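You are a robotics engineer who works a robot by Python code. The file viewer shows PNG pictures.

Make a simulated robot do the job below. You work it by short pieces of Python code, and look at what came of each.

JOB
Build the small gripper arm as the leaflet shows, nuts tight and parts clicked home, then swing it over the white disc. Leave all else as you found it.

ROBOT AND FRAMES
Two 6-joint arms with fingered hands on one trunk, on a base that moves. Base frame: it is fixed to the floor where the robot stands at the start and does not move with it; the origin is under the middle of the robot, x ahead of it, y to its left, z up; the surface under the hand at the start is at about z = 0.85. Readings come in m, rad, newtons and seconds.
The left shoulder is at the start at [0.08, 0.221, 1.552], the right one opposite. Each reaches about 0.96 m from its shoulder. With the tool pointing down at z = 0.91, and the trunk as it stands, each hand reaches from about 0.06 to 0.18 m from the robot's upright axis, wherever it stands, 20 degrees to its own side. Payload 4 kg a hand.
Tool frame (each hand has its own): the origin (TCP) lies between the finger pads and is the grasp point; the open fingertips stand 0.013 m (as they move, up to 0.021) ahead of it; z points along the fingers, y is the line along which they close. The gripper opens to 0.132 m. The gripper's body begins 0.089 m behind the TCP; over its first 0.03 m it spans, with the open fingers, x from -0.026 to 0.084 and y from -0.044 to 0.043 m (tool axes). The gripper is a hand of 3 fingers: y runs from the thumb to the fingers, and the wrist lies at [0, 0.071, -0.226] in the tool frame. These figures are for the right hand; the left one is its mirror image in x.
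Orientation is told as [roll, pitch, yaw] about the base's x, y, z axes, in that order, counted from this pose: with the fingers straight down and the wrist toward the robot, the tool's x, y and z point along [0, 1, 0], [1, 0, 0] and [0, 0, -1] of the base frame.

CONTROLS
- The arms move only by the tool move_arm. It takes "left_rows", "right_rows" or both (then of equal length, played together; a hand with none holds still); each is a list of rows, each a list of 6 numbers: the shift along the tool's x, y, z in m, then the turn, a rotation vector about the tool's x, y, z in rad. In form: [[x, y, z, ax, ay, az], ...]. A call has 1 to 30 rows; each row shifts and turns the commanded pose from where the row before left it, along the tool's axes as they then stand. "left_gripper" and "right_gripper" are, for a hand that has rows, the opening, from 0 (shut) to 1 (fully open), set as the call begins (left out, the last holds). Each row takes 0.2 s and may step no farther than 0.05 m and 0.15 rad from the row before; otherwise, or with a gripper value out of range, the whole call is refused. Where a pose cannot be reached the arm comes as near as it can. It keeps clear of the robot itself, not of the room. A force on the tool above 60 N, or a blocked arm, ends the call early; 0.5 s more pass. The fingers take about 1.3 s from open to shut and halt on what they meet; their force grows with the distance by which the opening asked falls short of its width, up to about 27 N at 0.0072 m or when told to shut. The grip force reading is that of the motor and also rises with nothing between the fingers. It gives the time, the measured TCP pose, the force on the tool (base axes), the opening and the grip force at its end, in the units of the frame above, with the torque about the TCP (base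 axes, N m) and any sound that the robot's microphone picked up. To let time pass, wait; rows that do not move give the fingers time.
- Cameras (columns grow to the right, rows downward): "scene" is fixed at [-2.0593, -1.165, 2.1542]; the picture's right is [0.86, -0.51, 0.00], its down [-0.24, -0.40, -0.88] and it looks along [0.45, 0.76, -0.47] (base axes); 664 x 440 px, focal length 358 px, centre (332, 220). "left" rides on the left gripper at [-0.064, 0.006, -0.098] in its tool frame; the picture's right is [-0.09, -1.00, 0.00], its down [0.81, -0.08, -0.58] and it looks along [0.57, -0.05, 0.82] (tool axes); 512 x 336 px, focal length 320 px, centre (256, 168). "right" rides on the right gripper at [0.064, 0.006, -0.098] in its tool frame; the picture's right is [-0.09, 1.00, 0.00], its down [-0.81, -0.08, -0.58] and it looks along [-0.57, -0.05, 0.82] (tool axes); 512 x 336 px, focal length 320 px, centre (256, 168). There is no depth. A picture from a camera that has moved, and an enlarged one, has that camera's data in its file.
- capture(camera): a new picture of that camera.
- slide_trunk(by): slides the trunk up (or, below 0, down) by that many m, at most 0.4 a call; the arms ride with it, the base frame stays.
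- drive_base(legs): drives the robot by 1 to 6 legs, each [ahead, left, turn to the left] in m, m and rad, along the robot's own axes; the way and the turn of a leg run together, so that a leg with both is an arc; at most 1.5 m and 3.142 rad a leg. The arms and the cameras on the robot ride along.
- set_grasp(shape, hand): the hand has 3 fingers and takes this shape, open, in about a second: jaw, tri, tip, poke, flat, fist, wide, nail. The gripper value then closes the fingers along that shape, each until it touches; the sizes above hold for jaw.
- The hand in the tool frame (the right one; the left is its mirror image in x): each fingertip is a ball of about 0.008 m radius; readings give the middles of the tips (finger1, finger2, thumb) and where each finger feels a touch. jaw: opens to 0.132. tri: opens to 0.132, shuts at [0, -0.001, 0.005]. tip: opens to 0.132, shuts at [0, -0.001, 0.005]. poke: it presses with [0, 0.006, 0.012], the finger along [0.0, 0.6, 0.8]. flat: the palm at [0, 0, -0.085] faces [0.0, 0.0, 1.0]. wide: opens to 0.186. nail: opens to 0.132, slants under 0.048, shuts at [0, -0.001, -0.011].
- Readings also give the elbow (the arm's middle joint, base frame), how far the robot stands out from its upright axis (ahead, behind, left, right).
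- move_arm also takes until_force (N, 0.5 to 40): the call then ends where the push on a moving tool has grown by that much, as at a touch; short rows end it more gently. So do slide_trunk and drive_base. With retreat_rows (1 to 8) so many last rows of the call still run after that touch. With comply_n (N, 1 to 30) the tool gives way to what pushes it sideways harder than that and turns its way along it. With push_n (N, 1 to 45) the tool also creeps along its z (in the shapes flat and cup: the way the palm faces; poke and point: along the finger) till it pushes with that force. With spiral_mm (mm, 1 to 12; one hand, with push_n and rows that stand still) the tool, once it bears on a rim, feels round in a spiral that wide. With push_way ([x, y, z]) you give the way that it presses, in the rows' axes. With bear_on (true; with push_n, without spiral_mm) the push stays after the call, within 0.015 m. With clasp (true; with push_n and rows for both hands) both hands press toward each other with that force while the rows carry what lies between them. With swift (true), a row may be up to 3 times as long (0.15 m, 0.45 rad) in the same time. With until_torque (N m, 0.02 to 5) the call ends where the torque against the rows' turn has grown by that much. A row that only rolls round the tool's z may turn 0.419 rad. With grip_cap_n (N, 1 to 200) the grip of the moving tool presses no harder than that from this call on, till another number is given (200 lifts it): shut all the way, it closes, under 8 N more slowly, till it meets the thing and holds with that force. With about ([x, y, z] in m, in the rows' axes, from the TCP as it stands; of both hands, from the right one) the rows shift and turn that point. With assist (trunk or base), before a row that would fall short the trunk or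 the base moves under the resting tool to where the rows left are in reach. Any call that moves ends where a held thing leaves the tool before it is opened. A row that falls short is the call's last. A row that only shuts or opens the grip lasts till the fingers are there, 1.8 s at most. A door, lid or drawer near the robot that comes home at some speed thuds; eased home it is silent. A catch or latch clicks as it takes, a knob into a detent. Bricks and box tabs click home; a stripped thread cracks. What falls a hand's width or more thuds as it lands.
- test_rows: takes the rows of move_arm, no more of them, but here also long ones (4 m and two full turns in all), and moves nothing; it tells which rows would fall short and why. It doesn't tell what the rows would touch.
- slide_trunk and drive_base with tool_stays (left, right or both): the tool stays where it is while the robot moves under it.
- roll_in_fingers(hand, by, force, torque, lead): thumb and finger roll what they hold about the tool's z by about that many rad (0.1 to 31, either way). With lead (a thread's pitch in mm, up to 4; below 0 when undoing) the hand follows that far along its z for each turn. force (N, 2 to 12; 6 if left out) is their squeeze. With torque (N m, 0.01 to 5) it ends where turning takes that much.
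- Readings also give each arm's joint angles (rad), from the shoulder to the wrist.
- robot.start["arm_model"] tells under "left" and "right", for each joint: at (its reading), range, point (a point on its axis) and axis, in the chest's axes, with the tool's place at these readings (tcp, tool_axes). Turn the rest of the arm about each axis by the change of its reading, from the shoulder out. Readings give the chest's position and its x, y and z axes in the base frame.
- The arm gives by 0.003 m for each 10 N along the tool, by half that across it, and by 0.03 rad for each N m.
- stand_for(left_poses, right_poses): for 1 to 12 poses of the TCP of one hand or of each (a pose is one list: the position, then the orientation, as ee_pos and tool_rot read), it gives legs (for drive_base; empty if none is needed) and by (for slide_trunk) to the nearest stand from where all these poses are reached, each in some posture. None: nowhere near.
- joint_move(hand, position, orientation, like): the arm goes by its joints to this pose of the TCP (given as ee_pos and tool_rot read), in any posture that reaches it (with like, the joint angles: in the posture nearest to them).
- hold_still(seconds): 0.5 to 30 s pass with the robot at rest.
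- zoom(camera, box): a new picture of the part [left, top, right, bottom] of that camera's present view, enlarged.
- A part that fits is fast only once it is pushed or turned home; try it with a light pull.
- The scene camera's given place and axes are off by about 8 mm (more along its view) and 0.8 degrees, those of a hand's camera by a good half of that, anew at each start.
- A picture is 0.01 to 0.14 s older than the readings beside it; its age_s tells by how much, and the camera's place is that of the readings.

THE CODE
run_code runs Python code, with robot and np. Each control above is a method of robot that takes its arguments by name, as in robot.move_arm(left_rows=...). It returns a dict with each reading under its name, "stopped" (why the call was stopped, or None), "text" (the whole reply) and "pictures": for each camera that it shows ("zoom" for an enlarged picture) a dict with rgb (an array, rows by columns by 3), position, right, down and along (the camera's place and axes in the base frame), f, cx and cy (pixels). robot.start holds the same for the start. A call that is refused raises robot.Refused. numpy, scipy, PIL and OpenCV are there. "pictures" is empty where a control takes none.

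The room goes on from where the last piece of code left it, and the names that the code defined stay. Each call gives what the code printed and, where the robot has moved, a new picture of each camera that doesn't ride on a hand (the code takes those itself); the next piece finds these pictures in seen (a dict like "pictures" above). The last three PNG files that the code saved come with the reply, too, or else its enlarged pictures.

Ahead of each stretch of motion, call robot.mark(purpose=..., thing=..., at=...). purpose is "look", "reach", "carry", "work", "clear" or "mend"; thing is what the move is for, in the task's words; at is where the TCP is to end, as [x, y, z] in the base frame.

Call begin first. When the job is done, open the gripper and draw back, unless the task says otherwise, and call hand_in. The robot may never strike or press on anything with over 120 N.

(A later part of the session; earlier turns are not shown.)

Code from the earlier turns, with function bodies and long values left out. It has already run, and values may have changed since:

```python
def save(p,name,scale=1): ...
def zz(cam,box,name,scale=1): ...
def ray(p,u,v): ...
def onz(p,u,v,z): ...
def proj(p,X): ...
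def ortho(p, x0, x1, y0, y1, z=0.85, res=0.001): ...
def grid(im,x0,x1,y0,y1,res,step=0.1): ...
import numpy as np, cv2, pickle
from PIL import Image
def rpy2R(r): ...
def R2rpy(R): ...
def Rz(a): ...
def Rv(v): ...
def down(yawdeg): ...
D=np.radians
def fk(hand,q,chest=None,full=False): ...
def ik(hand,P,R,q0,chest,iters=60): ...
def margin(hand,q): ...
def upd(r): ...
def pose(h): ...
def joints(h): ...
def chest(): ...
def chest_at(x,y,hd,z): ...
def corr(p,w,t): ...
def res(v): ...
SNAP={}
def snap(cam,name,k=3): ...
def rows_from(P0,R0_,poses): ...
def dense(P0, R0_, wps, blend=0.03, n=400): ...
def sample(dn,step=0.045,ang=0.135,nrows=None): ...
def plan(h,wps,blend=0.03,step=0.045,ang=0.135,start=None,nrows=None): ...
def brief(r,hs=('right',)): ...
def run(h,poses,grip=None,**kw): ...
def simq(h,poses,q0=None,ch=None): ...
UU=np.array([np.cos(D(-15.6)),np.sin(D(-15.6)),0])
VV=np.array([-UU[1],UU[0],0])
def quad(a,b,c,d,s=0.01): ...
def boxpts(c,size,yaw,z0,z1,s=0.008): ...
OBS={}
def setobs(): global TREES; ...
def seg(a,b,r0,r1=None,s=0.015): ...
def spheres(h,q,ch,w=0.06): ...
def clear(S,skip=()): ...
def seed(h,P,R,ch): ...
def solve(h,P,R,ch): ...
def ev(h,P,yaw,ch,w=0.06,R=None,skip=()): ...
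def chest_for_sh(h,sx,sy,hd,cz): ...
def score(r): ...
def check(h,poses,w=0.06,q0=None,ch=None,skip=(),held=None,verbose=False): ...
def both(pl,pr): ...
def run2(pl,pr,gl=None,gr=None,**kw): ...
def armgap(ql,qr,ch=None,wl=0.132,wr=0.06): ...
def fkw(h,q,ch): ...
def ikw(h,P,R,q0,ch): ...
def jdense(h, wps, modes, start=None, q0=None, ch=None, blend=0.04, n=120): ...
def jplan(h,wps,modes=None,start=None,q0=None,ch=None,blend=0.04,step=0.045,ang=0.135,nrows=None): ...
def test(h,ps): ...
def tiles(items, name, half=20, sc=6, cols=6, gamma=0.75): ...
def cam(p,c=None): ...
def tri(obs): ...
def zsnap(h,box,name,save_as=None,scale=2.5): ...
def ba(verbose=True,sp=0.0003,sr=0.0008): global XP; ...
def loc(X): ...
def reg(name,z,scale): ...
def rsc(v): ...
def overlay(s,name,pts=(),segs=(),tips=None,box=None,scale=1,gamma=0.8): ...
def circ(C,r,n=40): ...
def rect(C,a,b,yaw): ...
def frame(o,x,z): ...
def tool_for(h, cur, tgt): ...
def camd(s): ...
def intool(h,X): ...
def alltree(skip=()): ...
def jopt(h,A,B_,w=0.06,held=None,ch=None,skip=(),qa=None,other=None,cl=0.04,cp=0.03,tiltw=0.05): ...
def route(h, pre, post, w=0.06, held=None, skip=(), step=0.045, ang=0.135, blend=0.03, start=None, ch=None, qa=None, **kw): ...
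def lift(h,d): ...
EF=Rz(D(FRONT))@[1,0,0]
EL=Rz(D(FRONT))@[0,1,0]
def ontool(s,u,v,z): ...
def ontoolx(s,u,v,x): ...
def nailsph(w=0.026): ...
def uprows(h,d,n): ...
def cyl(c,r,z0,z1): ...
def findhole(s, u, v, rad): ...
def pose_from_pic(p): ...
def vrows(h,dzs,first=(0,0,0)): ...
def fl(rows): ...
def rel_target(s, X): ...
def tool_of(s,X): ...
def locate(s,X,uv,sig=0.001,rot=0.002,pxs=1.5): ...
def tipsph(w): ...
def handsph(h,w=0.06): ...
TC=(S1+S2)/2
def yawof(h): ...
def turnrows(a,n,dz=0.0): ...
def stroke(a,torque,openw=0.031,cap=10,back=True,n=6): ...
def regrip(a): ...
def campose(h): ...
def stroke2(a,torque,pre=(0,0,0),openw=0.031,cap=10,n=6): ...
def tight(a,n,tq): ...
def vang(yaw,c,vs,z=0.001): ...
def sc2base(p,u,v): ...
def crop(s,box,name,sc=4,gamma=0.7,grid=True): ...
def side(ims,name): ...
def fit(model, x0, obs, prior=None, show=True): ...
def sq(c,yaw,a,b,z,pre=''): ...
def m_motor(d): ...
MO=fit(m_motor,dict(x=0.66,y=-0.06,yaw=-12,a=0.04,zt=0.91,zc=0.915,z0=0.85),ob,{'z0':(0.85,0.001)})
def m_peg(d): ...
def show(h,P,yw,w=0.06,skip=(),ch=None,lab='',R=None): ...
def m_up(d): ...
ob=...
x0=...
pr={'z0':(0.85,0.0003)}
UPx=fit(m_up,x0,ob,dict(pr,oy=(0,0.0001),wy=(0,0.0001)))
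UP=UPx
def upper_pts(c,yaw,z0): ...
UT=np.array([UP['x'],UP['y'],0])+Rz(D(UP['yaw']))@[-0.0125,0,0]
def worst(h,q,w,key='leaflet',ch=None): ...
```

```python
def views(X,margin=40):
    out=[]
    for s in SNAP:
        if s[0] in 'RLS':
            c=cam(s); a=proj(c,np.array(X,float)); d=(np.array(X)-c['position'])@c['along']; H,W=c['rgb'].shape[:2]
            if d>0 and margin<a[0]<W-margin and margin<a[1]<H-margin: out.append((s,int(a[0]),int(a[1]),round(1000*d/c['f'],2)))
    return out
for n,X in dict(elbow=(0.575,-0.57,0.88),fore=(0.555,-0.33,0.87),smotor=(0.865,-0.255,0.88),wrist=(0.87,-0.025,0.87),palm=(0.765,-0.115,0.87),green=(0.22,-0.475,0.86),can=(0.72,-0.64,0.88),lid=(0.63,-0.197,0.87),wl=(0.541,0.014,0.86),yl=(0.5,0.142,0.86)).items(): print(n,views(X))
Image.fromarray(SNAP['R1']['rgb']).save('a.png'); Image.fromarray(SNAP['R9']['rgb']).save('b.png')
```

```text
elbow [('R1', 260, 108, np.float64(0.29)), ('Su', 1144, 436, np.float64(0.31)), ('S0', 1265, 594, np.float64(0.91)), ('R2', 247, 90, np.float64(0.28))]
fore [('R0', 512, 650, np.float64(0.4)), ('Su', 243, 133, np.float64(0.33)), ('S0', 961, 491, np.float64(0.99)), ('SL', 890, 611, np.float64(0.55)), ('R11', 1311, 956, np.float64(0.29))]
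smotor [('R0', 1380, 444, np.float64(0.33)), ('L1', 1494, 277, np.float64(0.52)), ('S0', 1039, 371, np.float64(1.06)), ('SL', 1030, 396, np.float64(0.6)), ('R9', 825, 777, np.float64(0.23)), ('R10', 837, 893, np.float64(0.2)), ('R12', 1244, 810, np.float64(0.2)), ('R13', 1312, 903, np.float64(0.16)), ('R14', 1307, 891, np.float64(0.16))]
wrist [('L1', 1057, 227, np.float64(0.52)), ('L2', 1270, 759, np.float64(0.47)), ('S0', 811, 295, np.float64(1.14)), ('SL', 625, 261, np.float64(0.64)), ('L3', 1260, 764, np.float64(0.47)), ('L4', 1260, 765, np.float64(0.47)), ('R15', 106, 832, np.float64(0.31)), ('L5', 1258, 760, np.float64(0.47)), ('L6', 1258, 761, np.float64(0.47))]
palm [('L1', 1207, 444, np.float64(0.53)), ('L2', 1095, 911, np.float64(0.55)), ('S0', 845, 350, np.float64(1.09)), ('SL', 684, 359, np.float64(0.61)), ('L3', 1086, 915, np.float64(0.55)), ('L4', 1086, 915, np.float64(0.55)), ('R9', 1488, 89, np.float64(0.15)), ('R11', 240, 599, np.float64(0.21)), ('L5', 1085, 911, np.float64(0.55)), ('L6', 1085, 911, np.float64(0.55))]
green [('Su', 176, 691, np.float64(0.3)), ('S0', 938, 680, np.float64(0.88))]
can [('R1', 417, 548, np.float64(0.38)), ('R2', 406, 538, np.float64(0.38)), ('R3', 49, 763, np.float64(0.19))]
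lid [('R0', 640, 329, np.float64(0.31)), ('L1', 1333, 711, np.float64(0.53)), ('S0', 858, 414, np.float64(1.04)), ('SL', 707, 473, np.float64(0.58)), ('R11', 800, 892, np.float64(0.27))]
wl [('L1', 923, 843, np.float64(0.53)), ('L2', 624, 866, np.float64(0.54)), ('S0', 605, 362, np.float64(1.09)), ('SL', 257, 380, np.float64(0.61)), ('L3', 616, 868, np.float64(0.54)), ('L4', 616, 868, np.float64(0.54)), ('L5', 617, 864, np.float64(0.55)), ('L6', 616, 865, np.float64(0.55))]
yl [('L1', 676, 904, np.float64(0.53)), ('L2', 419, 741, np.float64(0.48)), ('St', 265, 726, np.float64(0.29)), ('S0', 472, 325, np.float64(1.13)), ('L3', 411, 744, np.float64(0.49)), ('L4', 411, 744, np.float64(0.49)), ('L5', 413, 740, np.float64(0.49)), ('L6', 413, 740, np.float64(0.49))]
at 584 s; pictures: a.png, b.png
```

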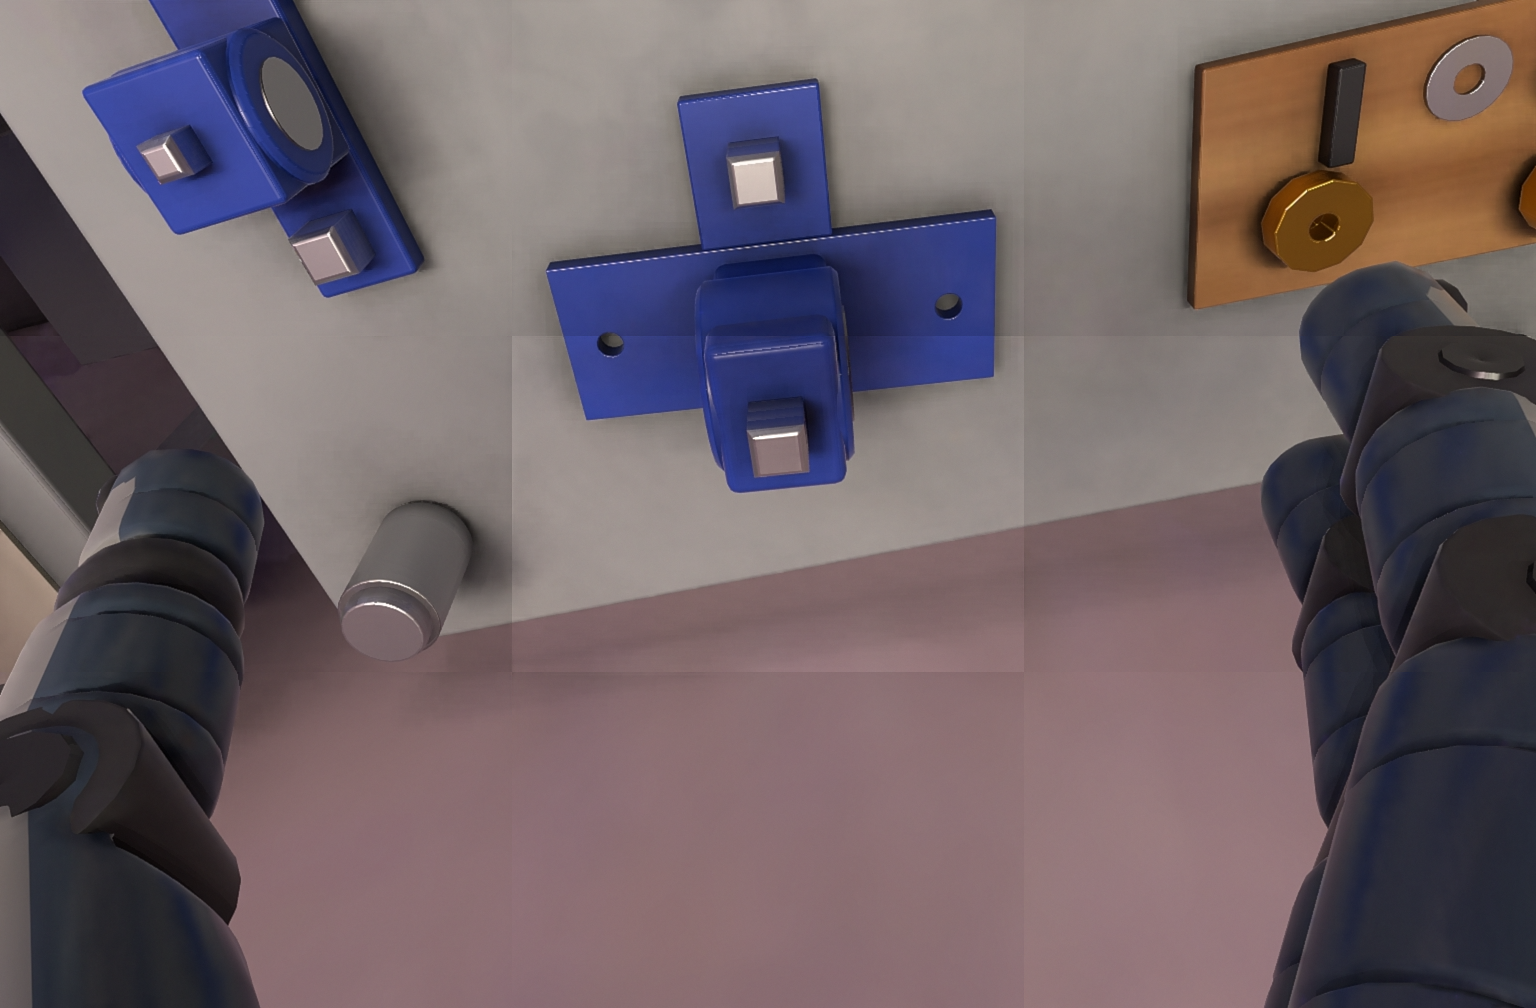

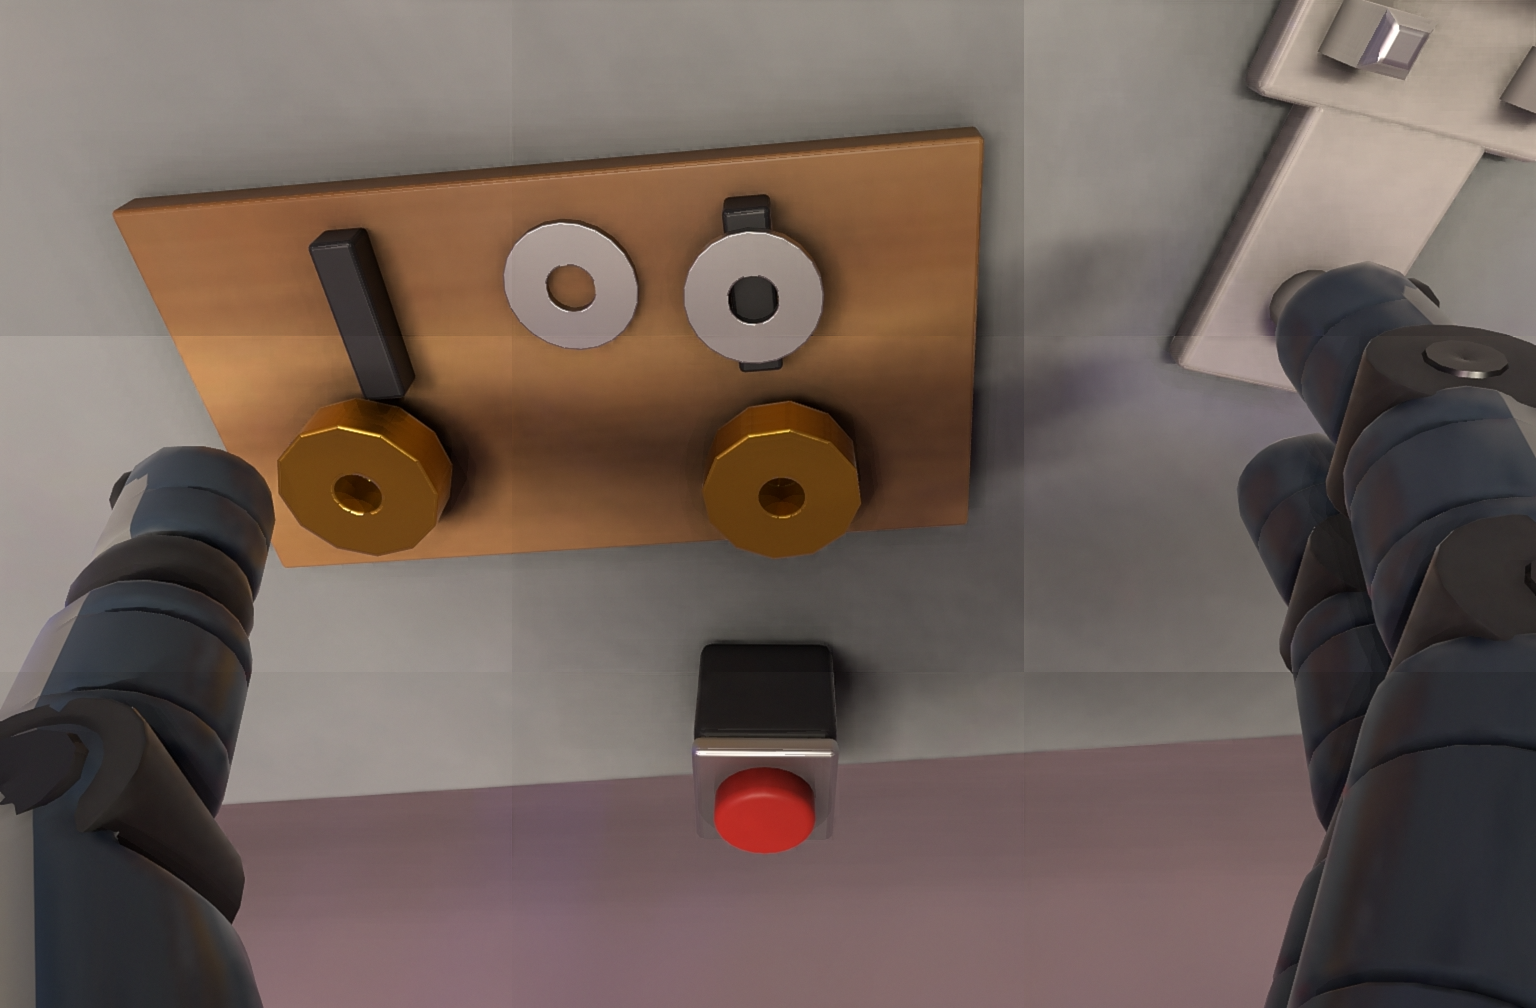

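```python
side([crop('R1',(70,0,440,310),None,2.2),crop('R0',(520,890,800,1008),None,2.6)],'a.png')
side([crop('Su',(900,310,1328,620),None,2.2),crop('Su',(310,140,550,330),None,2.4)],'b.png')
side([crop('R0',(440,480,610,810),None,3),crop('R11',(1100,700,1536,1008),None,2)],'c.png')
```

```text
at 584 s; pictures: a.png, b.png, c.png
```

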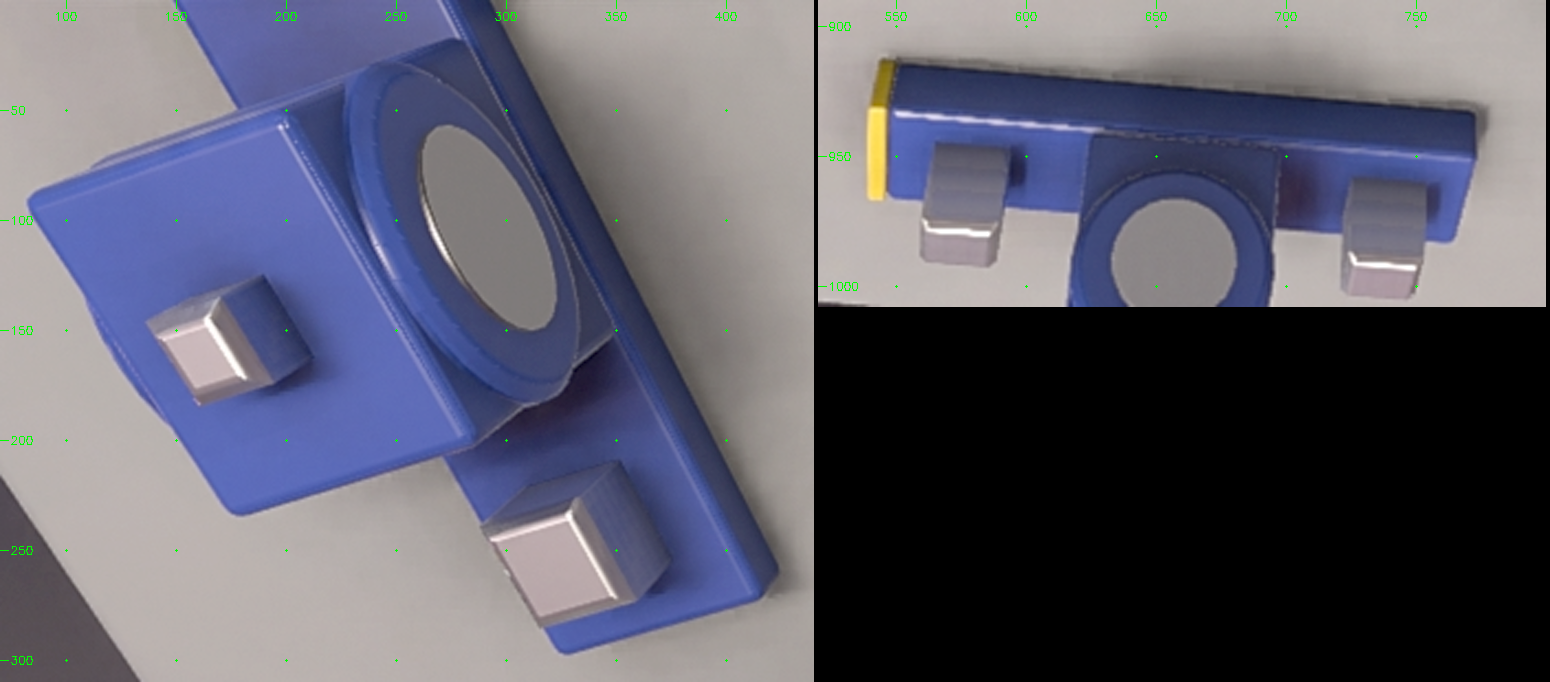

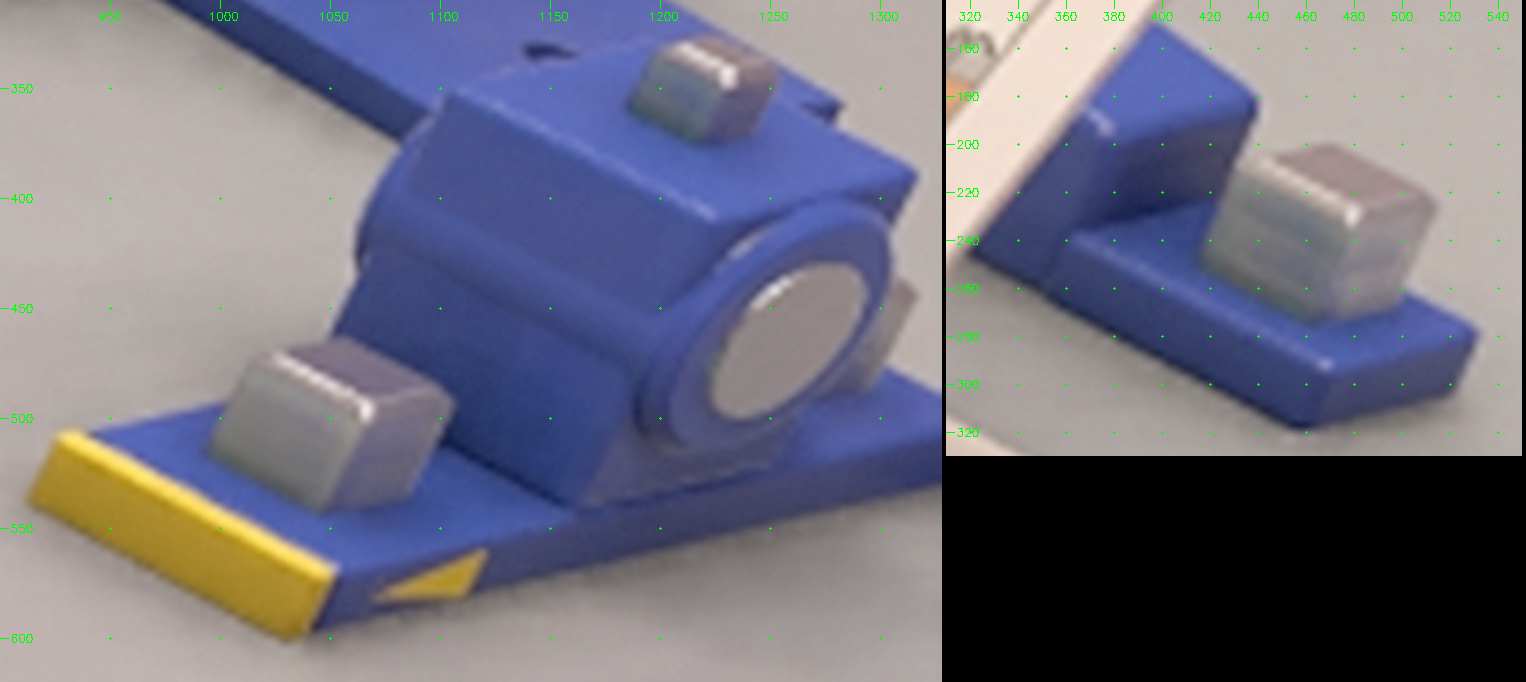

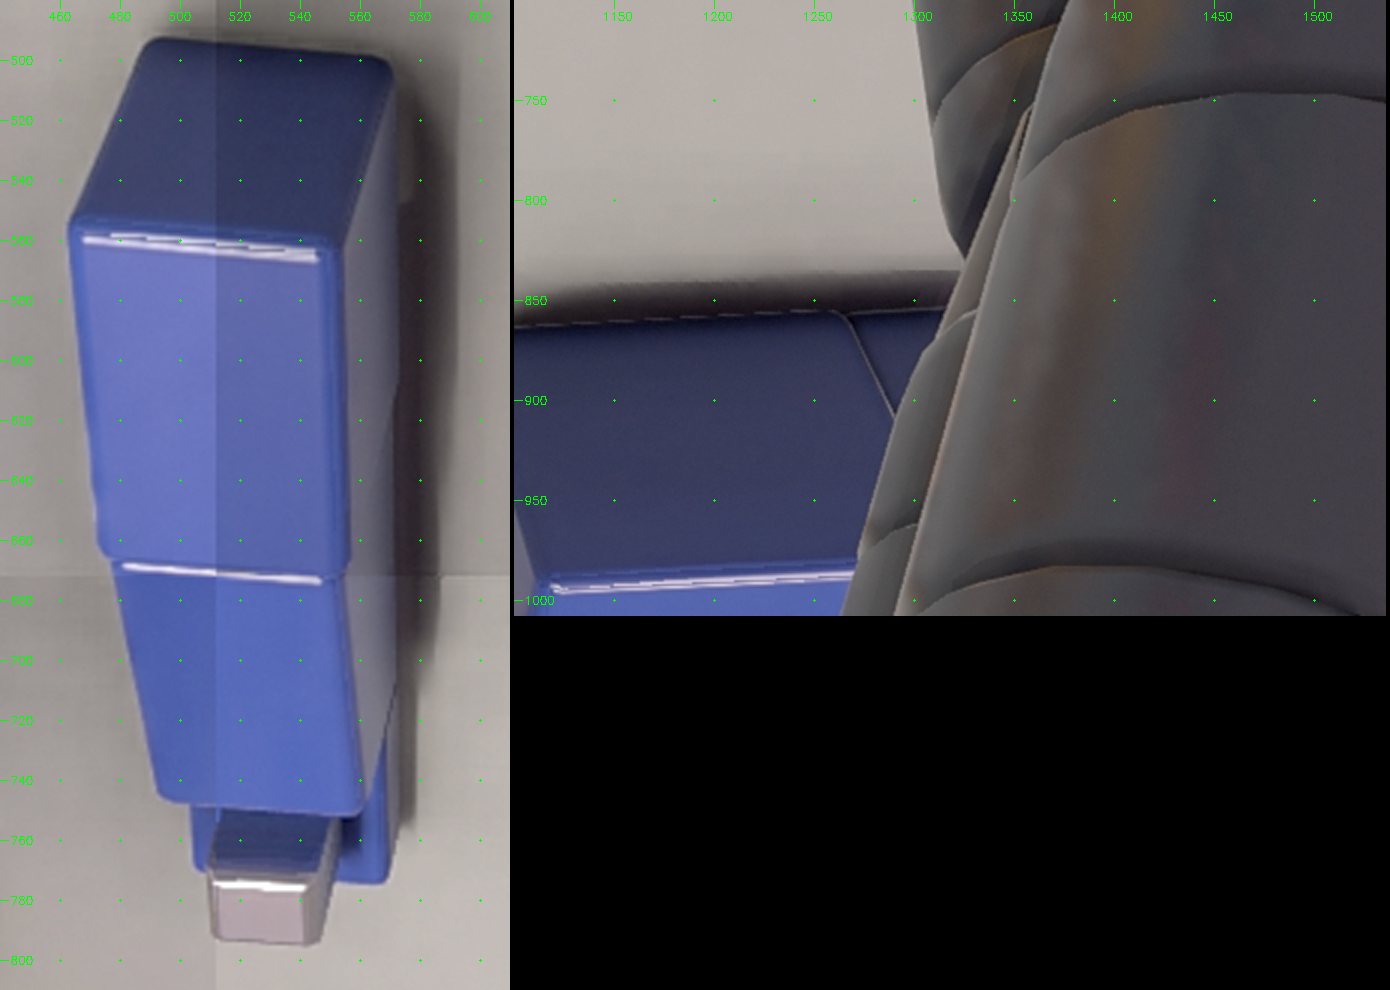

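```python
def loc(d,pts):
    R=Rz(D(d['yaw'])); o=np.array([d['x'],d['y'],d.get('z0',0.85)]); M={k:o+R@np.array(v,float) for k,v in pts.items()}
    for k in list(M): M[k+'S']=M[k]+np.array([d.get('dx',0),d.get('dy',0),0])
    return M
def bx(pre,xm,xp,w,z,yc=0): return {pre+'pp':(xp,yc+w/2,z),pre+'pm':(xp,yc-w/2,z),pre+'mm':(xm,yc-w/2,z),pre+'mp':(xm,yc+w/2,z),pre+'c':((xm+xp)/2,yc,z)}
def peg(pre,x,z,a=0.016,h=0.018,y=0,c=0.002): return {**bx(pre+'b',x-a/2,x+a/2,a,z,y),**bx(pre+'s',x-a/2,x+a/2,a,z+h-c,y),**bx(pre+'t',x-a/2+c,x+a/2-c,a-2*c,z+h,y)}
def p_el(d): return {**bx('t',-d['bl']/2,d['bl']/2,d['bw'],d['bh']),**bx('p',-d['lr'],d['lf'],d['pw'],d['ph']),**bx('b',-d['lr'],d['lf'],d['pw'],0),**peg('f',d['xf'],d['ph']),**peg('r',-d['xr'],d['ph']),**peg('l',0,d['bh'],d['la'],d['lh'],0,0.0015),'dr':(0,-d['dw']/2,d['dh']),'dl':(0,d['dw']/2,d['dh'])}
m_el=lambda d: loc(d,p_el(d))
ob=[('R1',n,u,v) for n,u,v in [('tpp',82,90),('tpm',200,51),('tmm',287,200),('tmp',175,236),('pmm',417,271),('pmp',325,298),('bmm',425,260),('rtpm',329,235),('rtmm',348,272),('rtmp',314,281),('rtpp',296,245),('rbpm',352,209),('rbmm',375,256),('ltpm',164,152),('ltmm',178,172),('ltmp',159,178),('ltpp',145,157),('lbpm',190,124),('lbmm',212,163),('dr',291,103)]]
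ob+=[('R0',n,u,v) for n,u,v in [('bpm',543,912),('bmm',773,933),('pmm',773,952),('pmp',764,983),('ppp',540,967),('ftc',574,985.5),('rtc',737,997.5),('dr',657,989)]]
ob+=[('Su',n+'S',u,v) for n,u,v in [('bpm',911,538),('bpp',1035,602),('ppp',1053,569),('ppm',929,505),('tpm',1104,350),('tpp',1226,411),('tmp',1317,389),('dl',1258,465),('ftc',1062,478),('ltc',1226,335)]]
EB=fit(m_el,dict(x=0.575,y=-0.57,yaw=165,z0=0.85,bl=0.04,bw=0.034,bh=0.05,lr=0.06,lf=0.06,pw=0.034,ph=0.01,xf=0.045,xr=0.045,la=0.01,lh=0.012,dw=0.04,dh=0.03,dx=0,dy=0),ob,{'z0':(0.85,0.0005)})
# forearm: local x = towards the peg end, origin at the rear face
def p_fo(d): return {**bx('b',0,d['l1'],d['w'],0),**bx('t',0,d['l1'],d['w'],d['h']),**bx('e',0,d['l2'],d['w2'],d['h2']),**bx('p',d['l2'],d['l3'],d['w2'],d['ph']),**bx('q',d['l2'],d['l3'],d['w2'],0),**peg('f',d['xf'],d['ph'])}
m_fo=lambda d: loc(d,p_fo(d))
ob=[('R0',n,u,v) for n,u,v in [('bmm',488,491),('bmp',572,499),('tmm',462,554),('tmp',553,561),('tpm',472,666),('tpp',556,672),('epm',493,747),('epp',561,752),('ppm',504,771),('ppp',569,775),('ftmm',512,776),('ftmp',541,778),('ftpp',541,794),('ftpm',513,792)]]
ob+=[('R11',n,u,v) for n,u,v in [('tmp',1112,992),('bpp',1265,855)]]
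ob+=[('Su',n+'S',u,v) for n,u,v in [('epm',379,197),('epp',441,183),('ppm',469,294),('ppp',533,278),('qpm',457,320),('qpp',521,304),('pmm',364,238),('ftc',477,212)]]
FO=fit(m_fo,dict(x=0.565,y=-0.28,yaw=-102,z0=0.85,l1=0.05,w=0.03,h=0.04,l2=0.11,w2=0.028,h2=0.025,l3=0.145,ph=0.01,xf=0.13,dx=0,dy=0),ob,{'z0':(0.85,0.0005)})
side([crop('L1',(1010,140,1120,320),None,4.5),crop('L5',(1150,680,1370,830),None,4.3)],'a.png')
side([crop('L1',(1090,335,1295,560),None,3.6),crop('L5',(970,830,1200,970),None,3.4)],'b.png')
side([crop('Su',(20,550,540,820),None,2.8)],'c.png')
```

```text
{'x': '0.5739(0.0001)', 'y': '-0.5777(0.0003)', 'yaw': '166.72(0.23)', 'z0': '0.8503(0.0004)', 'bl': '0.0388(0.0003)', 'bw': '0.0350(0.0003)', 'bh': '0.0598(0.0005)', 'lr': '0.0608(0.0002)', 'lf': '0.0666(0.0004)', 'pw': '0.0353(0.0005)', 'ph': '0.0111(0.0004)', 'xf': '0.0450(0.0005)', 'xr': '0.0439(0.0002)', 'la': '0.0087(0.0002)', 'lh': '0.0134(0.0003)', 'dw': '0.0427(0.0009)', 'dh': '0.0386(0.0006)', 'dx': '-0.0008(0.0011)', 'dy': '0.0001(0.0006)'}
  res [2.9 0.2 0.5 1.5 1.5 2.1 1.4 0.8 1.2 1.3 1.9 0.8 2.4 3.2 0.8 0.6 1.8 3.3 3.1 1.8 1.6 1.4 1.3 2.1 0.2 0.1 1.7 1.8 1.  0.9 2.3 1.3 0.2 0.2 0.8 0.5 0.2 1.7]
{'x': '0.5727(0.0002)', 'y': '-0.2693(0.0003)', 'yaw': '-101.76(0.14)', 'z0': '0.8500(0.0003)', 'l1': '0.0542(0.0004)', 'w': '0.0315(0.0003)', 'h': '0.0380(0.0003)', 'l2': '0.1150(0.0011)', 'w2': '0.0289(0.0004)', 'h2': '0.0262(0.0008)', 'l3': '0.1499(0.0012)', 'ph': '0.0109(0.0008)', 'xf': '0.1353(0.0012)', 'dx': '0.0012(0.0019)', 'dy': '0.0017(0.0014)'}
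  res [0.9 1.1 1.3 0.1 1.4 0.4 0.7 0.1 0.8 1.1 1.1 0.9 0.9 1.1 6.2 1.1 0.5 1.1 0.6 0.7 0.4 0.1 0.5 0.9]
at 584 s; pictures: a.png, b.png, c.png
```

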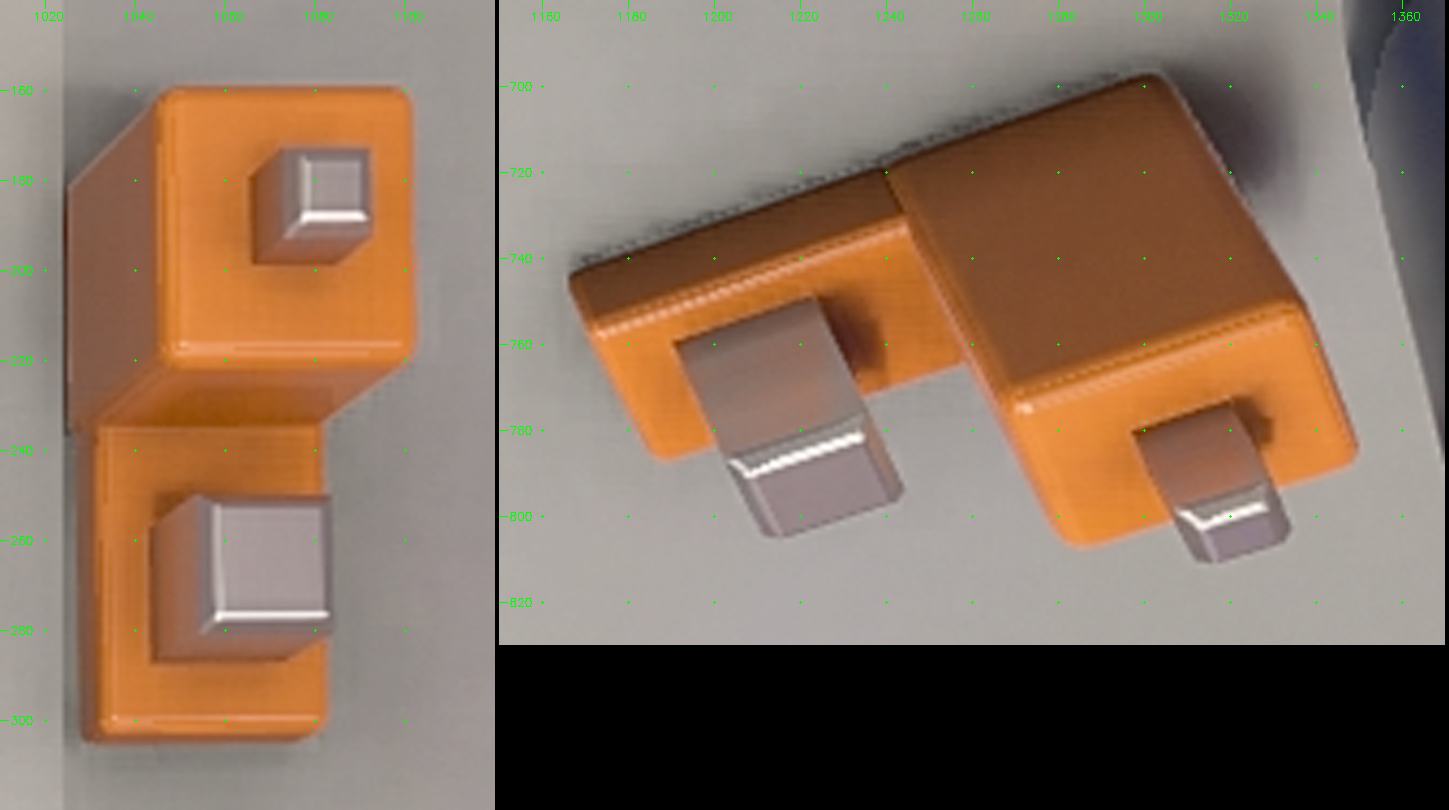

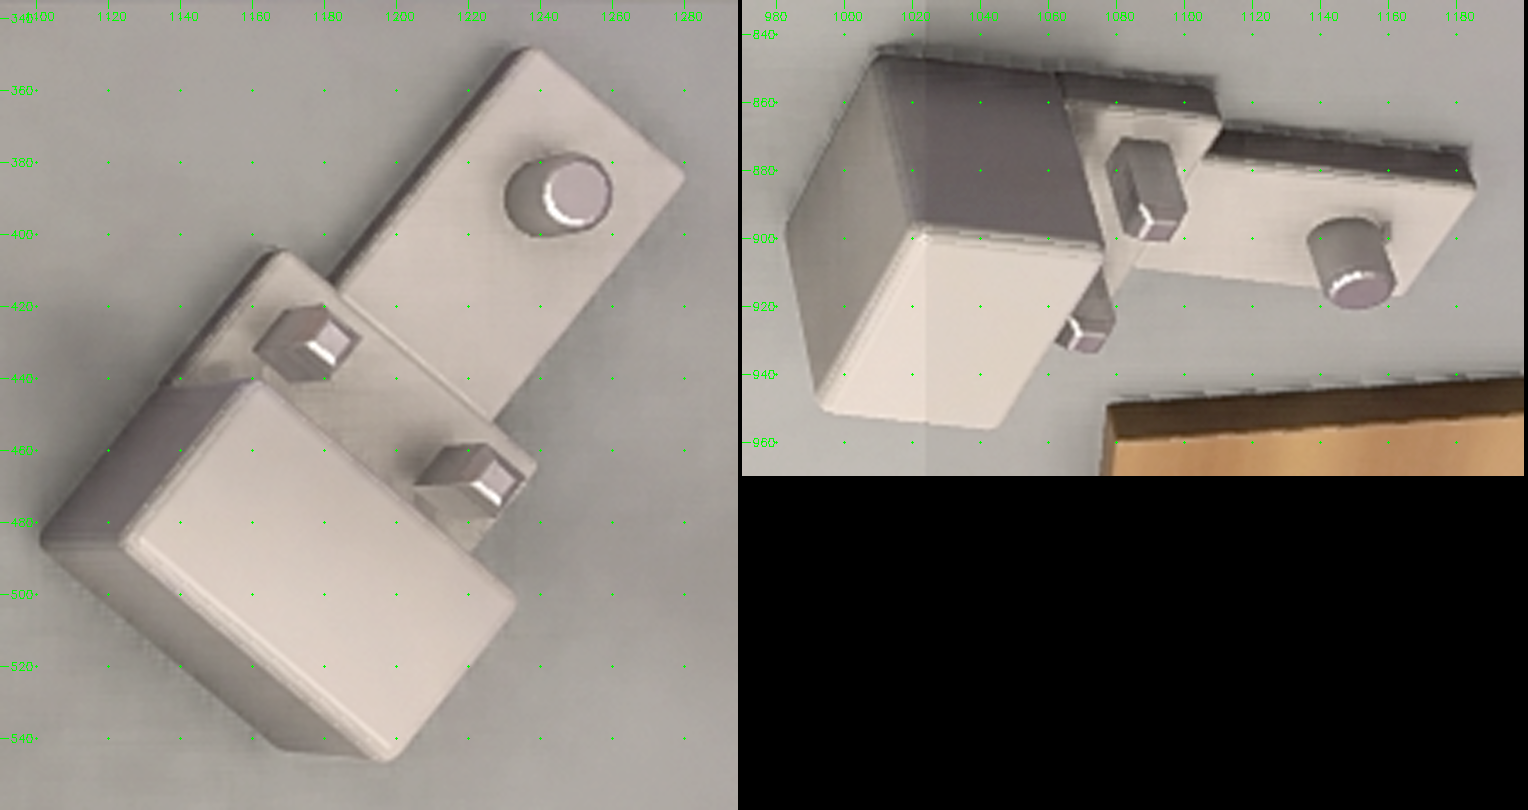

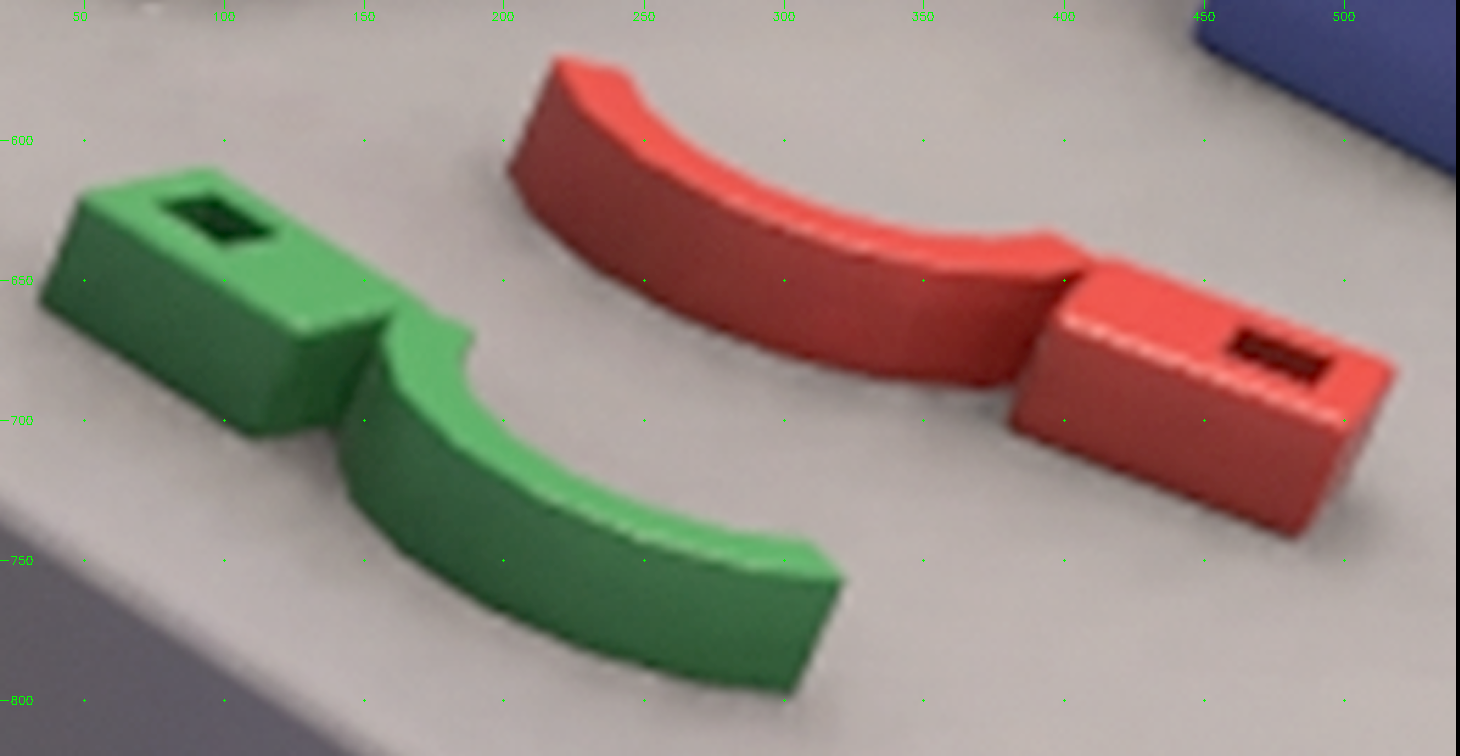

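```python
def p_wr(d): return {**bx('t',-d['bl']/2,d['bl']/2,d['bw'],d['bh']),**bx('b',-d['bl']/2,d['bl']/2,d['bw'],0),**bx('p',d['bl']/2,d['lf'],d['pw'],d['ph']),**bx('q',d['bl']/2,d['lf'],d['pw'],0),**peg('f',d['xf'],d['ph']),**peg('l',0,d['bh'],0.009,0.013,0,0.0015)}
m_wr=lambda d: loc(d,p_wr(d))
ob=[('L1',n,u,v) for n,u,v in [('tmp',1101.5,159),('tmm',1044,159),('tpm',1045,220),('tpp',1102.5,220),('bmm',1025,182),('bpm',1025,237),('pmm',1032,234.5),('pmp',1082,234.5),('ppm',1031,303),('ppp',1082.5,303),('ftc',1070,263.5),('fbpm',1043.5,287),('fbmm',1043.5,255),('ltc',1084,180.5),('lbpm',1066,198.5),('lbmm',1065.5,180)]]
ob+=[('L5',n+'S',u,v) for n,u,v in [('bmm',1305,695),('qpm',1165.5,744),('ppm',1172,759),('ppp',1187,789),('tpm',1270,775),('tmm',1337,749),('tmp',1351,786),('tpp',1283,809),('ftc',1224,794),('fbpm',1190,760),('fbmm',1224,748.5),('ltc',1322,804),('lbpm',1297,780),('lbmm',1320,773)]]
WR=fit(m_wr,dict(x=0.885,y=-0.024,yaw=186,z0=0.85,bl=0.032,bw=0.03,bh=0.037,lf=0.05,pw=0.028,ph=0.01,xf=0.035,dx=0,dy=0),ob,{'z0':(0.85,0.0005)})
def p_pa(d): return {**bx('t',-d['bl']/2,d['bl']/2,d['bw'],d['bh']),**bx('b',-d['bl']/2,d['bl']/2,d['bw'],0),**bx('s',d['bl']/2,d['ls'],d['bw'],d['ph']),**bx('r',d['bl']/2,d['ls'],d['bw'],0),**bx('p',d['ls'],d['lf'],d['pw'],d['ph']),**bx('q',d['ls'],d['lf'],d['pw'],0),**peg('l',d['xs'],d['ph'],d['sa'],d['sh'],d['ys'],0.0015),**peg('r',d['xs'],d['ph'],d['sa'],d['sh'],-d['ys'],0.0015),'o':(d['xo'],0,d['oh'])}
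m_pa=lambda d: loc(d,p_pa(d))
ob=[('L1',n,u,v) for n,u,v in [('tmp',1122,486),('tpp',1161,439),('tpm',1234,502),('tmm',1198,548),('bmp',1100,485),('bmm',1168,543),('spp',1167,403),('spm',1239,464),('ppp',1236,346),('ppm',1281,384),('pmp',1185,415),('pmm',1227,452),('ltc',1182,430.5),('rtc',1229,468.5),('o',1251,389),('lbmp',1160,433),('rbmp',1205,470)]]
ob+=[('L5',n+'S',u,v) for n,u,v in [('tmp',1021,897),('tpp',1077,902),('tpm',1044,957),('tmm',991,950),('bmp',1009,845),('bmm',982,898),('spp',1112,864),('rpp',1108,855),('ppp',1186,884),('qpp',1183,876),('ppm',1164,917),('ltc',1092,896),('rtc',1069,929.5),('o',1153,915)]]
ob+=[('R0',n,u,v) for n,u,v in [('ppm',1210,141),('ppp',1288,40),('o',1216,68),('rtc',1050,44)]]
PA=fit(m_pa,dict(x=0.74,y=-0.095,yaw=-38,z0=0.85,bl=0.03,bw=0.05,bh=0.035,ls=0.04,lf=0.09,pw=0.03,ph=0.006,xs=0.028,ys=0.016,sa=0.007,sh=0.013,xo=0.07,oh=0.018,dx=0,dy=0),ob,{'z0':(0.85,0.0005)})
cS=cam('Su')
for nm,bot,top in (('green',[(33,657),(110,707),(304,799)],[(48,618),(96,609),(160,659),(127,668),(97,628),(322,756),(309,742),(190,668)]),('red',[(380,703),(484,743),(200,612)],[(397,662),(499,701),(519,681),(418,642),(478,676),(219,570),(243,574),(396,632)])):
    B=[onz(cS,u,v,0.85) for u,v in bot]; h=min(np.arange(0.008,0.02,0.0002),key=lambda h:np.linalg.norm(proj(cS,B[0]+[0,0,h])-top[0]))
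    print(nm,'h',h,np.round(B,4).tolist()); print(np.round([onz(cS,u,v,0.85+h) for u,v in top],4))
```

```text
{'x': '0.8858(0.0003)', 'y': '-0.0270(0.0003)', 'yaw': '185.84(0.34)', 'z0': '0.8500(0.0005)', 'bl': '0.0308(0.0003)', 'bw': '0.0291(0.0005)', 'bh': '0.0339(0.0005)', 'lf': '0.0522(0.0003)', 'pw': '0.0271(0.0005)', 'ph': '0.0090(0.0005)', 'xf': '0.0360(0.0003)', 'dx': '0.0008(0.0002)', 'dy': '-0.0024(0.0007)'}
  res [0.5 1.5 1.1 0.1 1.8 0.8 1.2 1.2 1.7 0.6 0.6 0.7 2.3 0.8 0.6 0.6 1.2 0.4 0.9 0.6 2.4 2.6 1.9 0.3 1.8 1.1 0.4 1.  1.6 2.4]
{'x': '0.7374(0.0002)', 'y': '-0.0964(0.0003)', 'yaw': '-34.19(0.16)', 'z0': '0.8504(0.0005)', 'bl': '0.0304(0.0004)', 'bw': '0.0511(0.0004)', 'bh': '0.0317(0.0004)', 'ls': '0.0420(0.0003)', 'lf': '0.0899(0.0003)', 'pw': '0.0309(0.0003)', 'ph': '0.0057(0.0005)', 'xs': '0.0294(0.0004)', 'ys': '0.0162(0.0002)', 'sa': '0.0056(0.0007)', 'sh': '0.0147(0.0006)', 'xo': '0.0724(0.0005)', 'oh': '0.0168(0.0007)', 'dx': '0.0002(0.0003)', 'dy': '-0.0012(0.0007)'}
  res [1.3 1.1 0.7 0.1 1.7 1.8 1.6 0.9 1.8 1.  2.4 1.5 1.8 2.7 1.4 0.  1.  0.2 1.  1.6 0.6 0.8 0.6 0.9 0.8 0.9 0.4 1.2 1.4 0.8 1.  1.6 0.6 0.5 4.4]
green h 0.014200000000000016 [[0.2196, -0.4386, 0.85], [0.2122, -0.4638, 0.85], [0.2118, -0.5166, 0.85]]
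[[ 0.2197 -0.4384  0.8642]
 [ 0.2367 -0.4433  0.8642]
 [ 0.2256 -0.4665  0.8642]
 [ 0.2125 -0.4638  0.8642]
 [ 0.2266 -0.4486  0.8642]
 [ 0.214  -0.5158  0.8642]
 [ 0.2182 -0.5103  0.8642]
 [ 0.2283 -0.4734  0.8642]]
red h 0.014800000000000018 [[0.2819, -0.5041, 0.85], [0.286, -0.5299, 0.85], [0.2868, -0.4525, 0.85]]
[[ 0.2821 -0.5038  0.8648]
 [ 0.286  -0.5291  0.8648]
 [ 0.3019 -0.5271  0.8648]
 [ 0.2984 -0.5019  0.8648]
 [ 0.2945 -0.5197  0.8648]
 [ 0.2885 -0.4522  0.8648]
 [ 0.2923 -0.457   0.8648]
 [ 0.2984 -0.496   0.8648]]
at 584 s; pictures: none, as the robot has not moved
```

```python
def locp(d,v): return np.array([d['x'],d['y'],0.85])+Rz(D(d['yaw']))@np.array(v,float)
def arm_at(r,z,l=0): return np.array([TC[0],TC[1],0])+r*EF+l*EL+np.array([0,0,z])
TASK=dict(
 motor=(np.array([MO['x'],MO['y'],0.893]),[79.6,169.6,-100.4,-10.4],arm_at(-0.056,0.945),[164.4,-15.6],'motor'),
 upper=(UT+[0,0,0.972],[82],arm_at(-0.0125,1.09),[164.4],'upper'),
 elbow=(locp(EB,(0,0,0.046)),[-103.3,76.7],arm_at(-0.0135,1.147),[164.4,-15.6],'elbow'),
 fore=(locp(FO,(0.027,0,0.026)),[-11.8,168.2],arm_at(0.037,1.138),[164.4,-15.6],'fore'),
 smotor=(np.array([0.865,-0.255,0.88]),[75,165,-105,-15],arm_at(-0.0575,1.142),[164.4,-15.6],'smotor'),
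 wrist=(locp(WR,(0,0,0.024)),[-84.2,95.8],arm_at(0.145,1.147),[164.4,-15.6],'wrist'),
 palm=(locp(PA,(0,0,0.023)),[55.8,-124.2],arm_at(0.181,1.155),[164.4,-15.6],'palm'),
 green=(np.array([0.224,-0.453,0.865]),[-16,164],arm_at(0.215,1.153,-0.016),[164.4,-15.6],'x'),
 red=(np.array([0.292,-0.515,0.865]),[187,7],arm_at(0.215,1.153,0.016),[164.4,-15.6],'x'),
 can=(np.array([0.72,-0.64,0.90]),[60,90,-120,-150],arm_at(0.2534,1.19),[164.4,130,-100],'can'),
 lid=(np.array([0.63,-0.197,0.87]),[75,-105,30],arm_at(0.2534,1.215),[164.4,130,-100],'lid'))
us=[0.0,0.06,0.12,0.18,0.24,0.28]; vs=[-0.12,-0.04,0.07,0.16,0.26,0.35,0.44]
def okpose(h,P,yw,ch,skip,dz):
    worst_=9
    for z in dz:
        o=ev(h,P+[0,0,z],yw,ch,0.045,skip=skip)
        if o is None: return '.'
        m,c,q=o
        if m<0.08 or q[3]<0.5: return ','
        a,H=spheres(h,q,ch,0.045); worst_=min(worst_,clear(a)[0])
    return '#' if worst_>0.02 else 'x'
import time
def fmap(h,P,yw,skip,dz,cz=1.585,hd=0):
    return [''.join(okpose(h,P,yw,chest_at(*(u*UU+v*VV)[:2],D(hd),cz),skip,dz) for v in vs[::-1]) for u in us[::-1]]
def table(names,cz=1.585,hd=0):
    for n in names:
        P,ys,Q,yq,sk=TASK[n]; cols=[]
        for h in ('right','left'):
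            for lab,X,yy,dz in (('pk',P,ys,(0,0.05)),('pl',Q,yq,(0,0.045))):
                for y in yy:
                    m=fmap(h,X,y,(sk,),dz,cz,hd)
                    if any(c in ''.join(m) for c in '#x'): cols.append(['%s%s%d'%(h[0].upper(),lab,round(y))]+m)
        print(n); 
        for i in range(len(us)+1): print('  ',(('u%.2f'%us[::-1][i-1]) if i else '     '),' '.join(c[i].ljust(8) for c in cols))
t0=time.time(); print('columns v:',vs[::-1],' now u=0.18 v=0.07'); table(['motor','upper','elbow','fore','smotor']); print(time.time()-t0)
```

```text
columns v: [0.44, 0.35, 0.26, 0.16, 0.07, -0.04, -0.12]  now u=0.18 v=0.07
motor
         Rpk80    Rpk170   Rpk-100  Rpk-10   Rpl164   Rpl-16   Lpk80    Lpk170   Lpk-100  Lpl164  
   u0.28 #xx,,..  xxxxxxx  .xxxxxx  ....,,#  .##xxx#  ....,#.  .#####x  .,xxxx.  ...,,xx  #####,# 
   u0.24 ##x,.,.  xx,xxxx  ,xxxxxx  ....,,.  .##xx##  ....,#.  .,####x  ..xxxx.  ...#xxx  #####,# 
   u0.18 ##xx,#.  xx,xxxx  ,xxxxxx  ....,,.  .###x#.  .......  ..####x  ..xxxx.  ....xxx  ####,,# 
   u0.12 ##xxx..  xx.xxxx  xxxxxx#  ,..,...  .#####.  ....,..  ...,###  ...xxx.  .....xx  .###,,# 
   u0.06 ##xx,..  xx.xxx.  xxxxx#.  ...,...  .####..  .......  .......  ....xx,  .......  ..##,.# 
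   u0.00 ###....  xx.xx..  .xxx,..  .......  .####..  ,,.....  .......  .......  .......  ...#,.# 
upper
         Rpk82    Rpl164   Lpk82    Lpl164  
   u0.28 ...,###  .,#####  .....##  ####.## 
   u0.24 ..,####  ,######  .....##  ####.## 
   u0.18 ,######  .######  .....##  ####.,# 
   u0.12 ,######  .#####,  ......#  ####.,# 
   u0.06 .######  .#####.  ......#  ###,.,# 
   u0.00 .######  .####,.  .......  .##,.,# 
elbow
         Rpk-103  Rpk77    Rpl164   Lpl164  
   u0.28 ......#  ..#xxxx  .,#####  ####.## 
   u0.24 ...,.,#  ..#xxxx  ,,#####  ####.,# 
   u0.18 ....###  ...xxxx  .######  ####.,# 
   u0.12 .....##  ...#xxx  .######  ###,.,# 
   u0.06 ......#  ....,xx  .#####.  ###,.,# 
   u0.00 .......  .......  .,####.  ###,.,# 
fore
         Rpk-12   Rpk168   Rpl164   Lpk-12   Lpk168   Lpl164  
   u0.28 x,....,  xxxxxxx  .,#####  .....x.  ....xxx  ###,.## 
   u0.24 #,,...,  xxxxxxx  ,######  ......,  ....,xx  ###,.## 
   u0.18 ,,,...,  xxxx,xx  ######.  .......  .....xx  ###,.## 
   u0.12 .#.,.,,  xxxx,xx  ,#####.  .......  .....,x  ###..## 
   u0.06 ..,...,  xxxx,xx  ,#####.  .......  ......,  ###..## 
   u0.00 .......  .xxx,,x  ,####..  .......  .......  ###..## 
smotor
         Rpk75    Rpk165   Rpk-105  Rpl164   Lpl164  
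   u0.28 #####..  ###.###  .,####,  ..,####  ####,.# 
   u0.24 .,##...  ###.##,  ...##..  .,,####  ####,.# 
   u0.18 .......  .,#.#..  .......  .######  ####,.# 
   u0.12 .......  .......  .......  .,#####  ####..# 
   u0.06 .......  .......  .......  .,#####  ####.., 
   u0.00 .......  .......  .......  .,####.  .###.., 
44.71821641921997
at 584 s; pictures: none, as the robot has not moved
```

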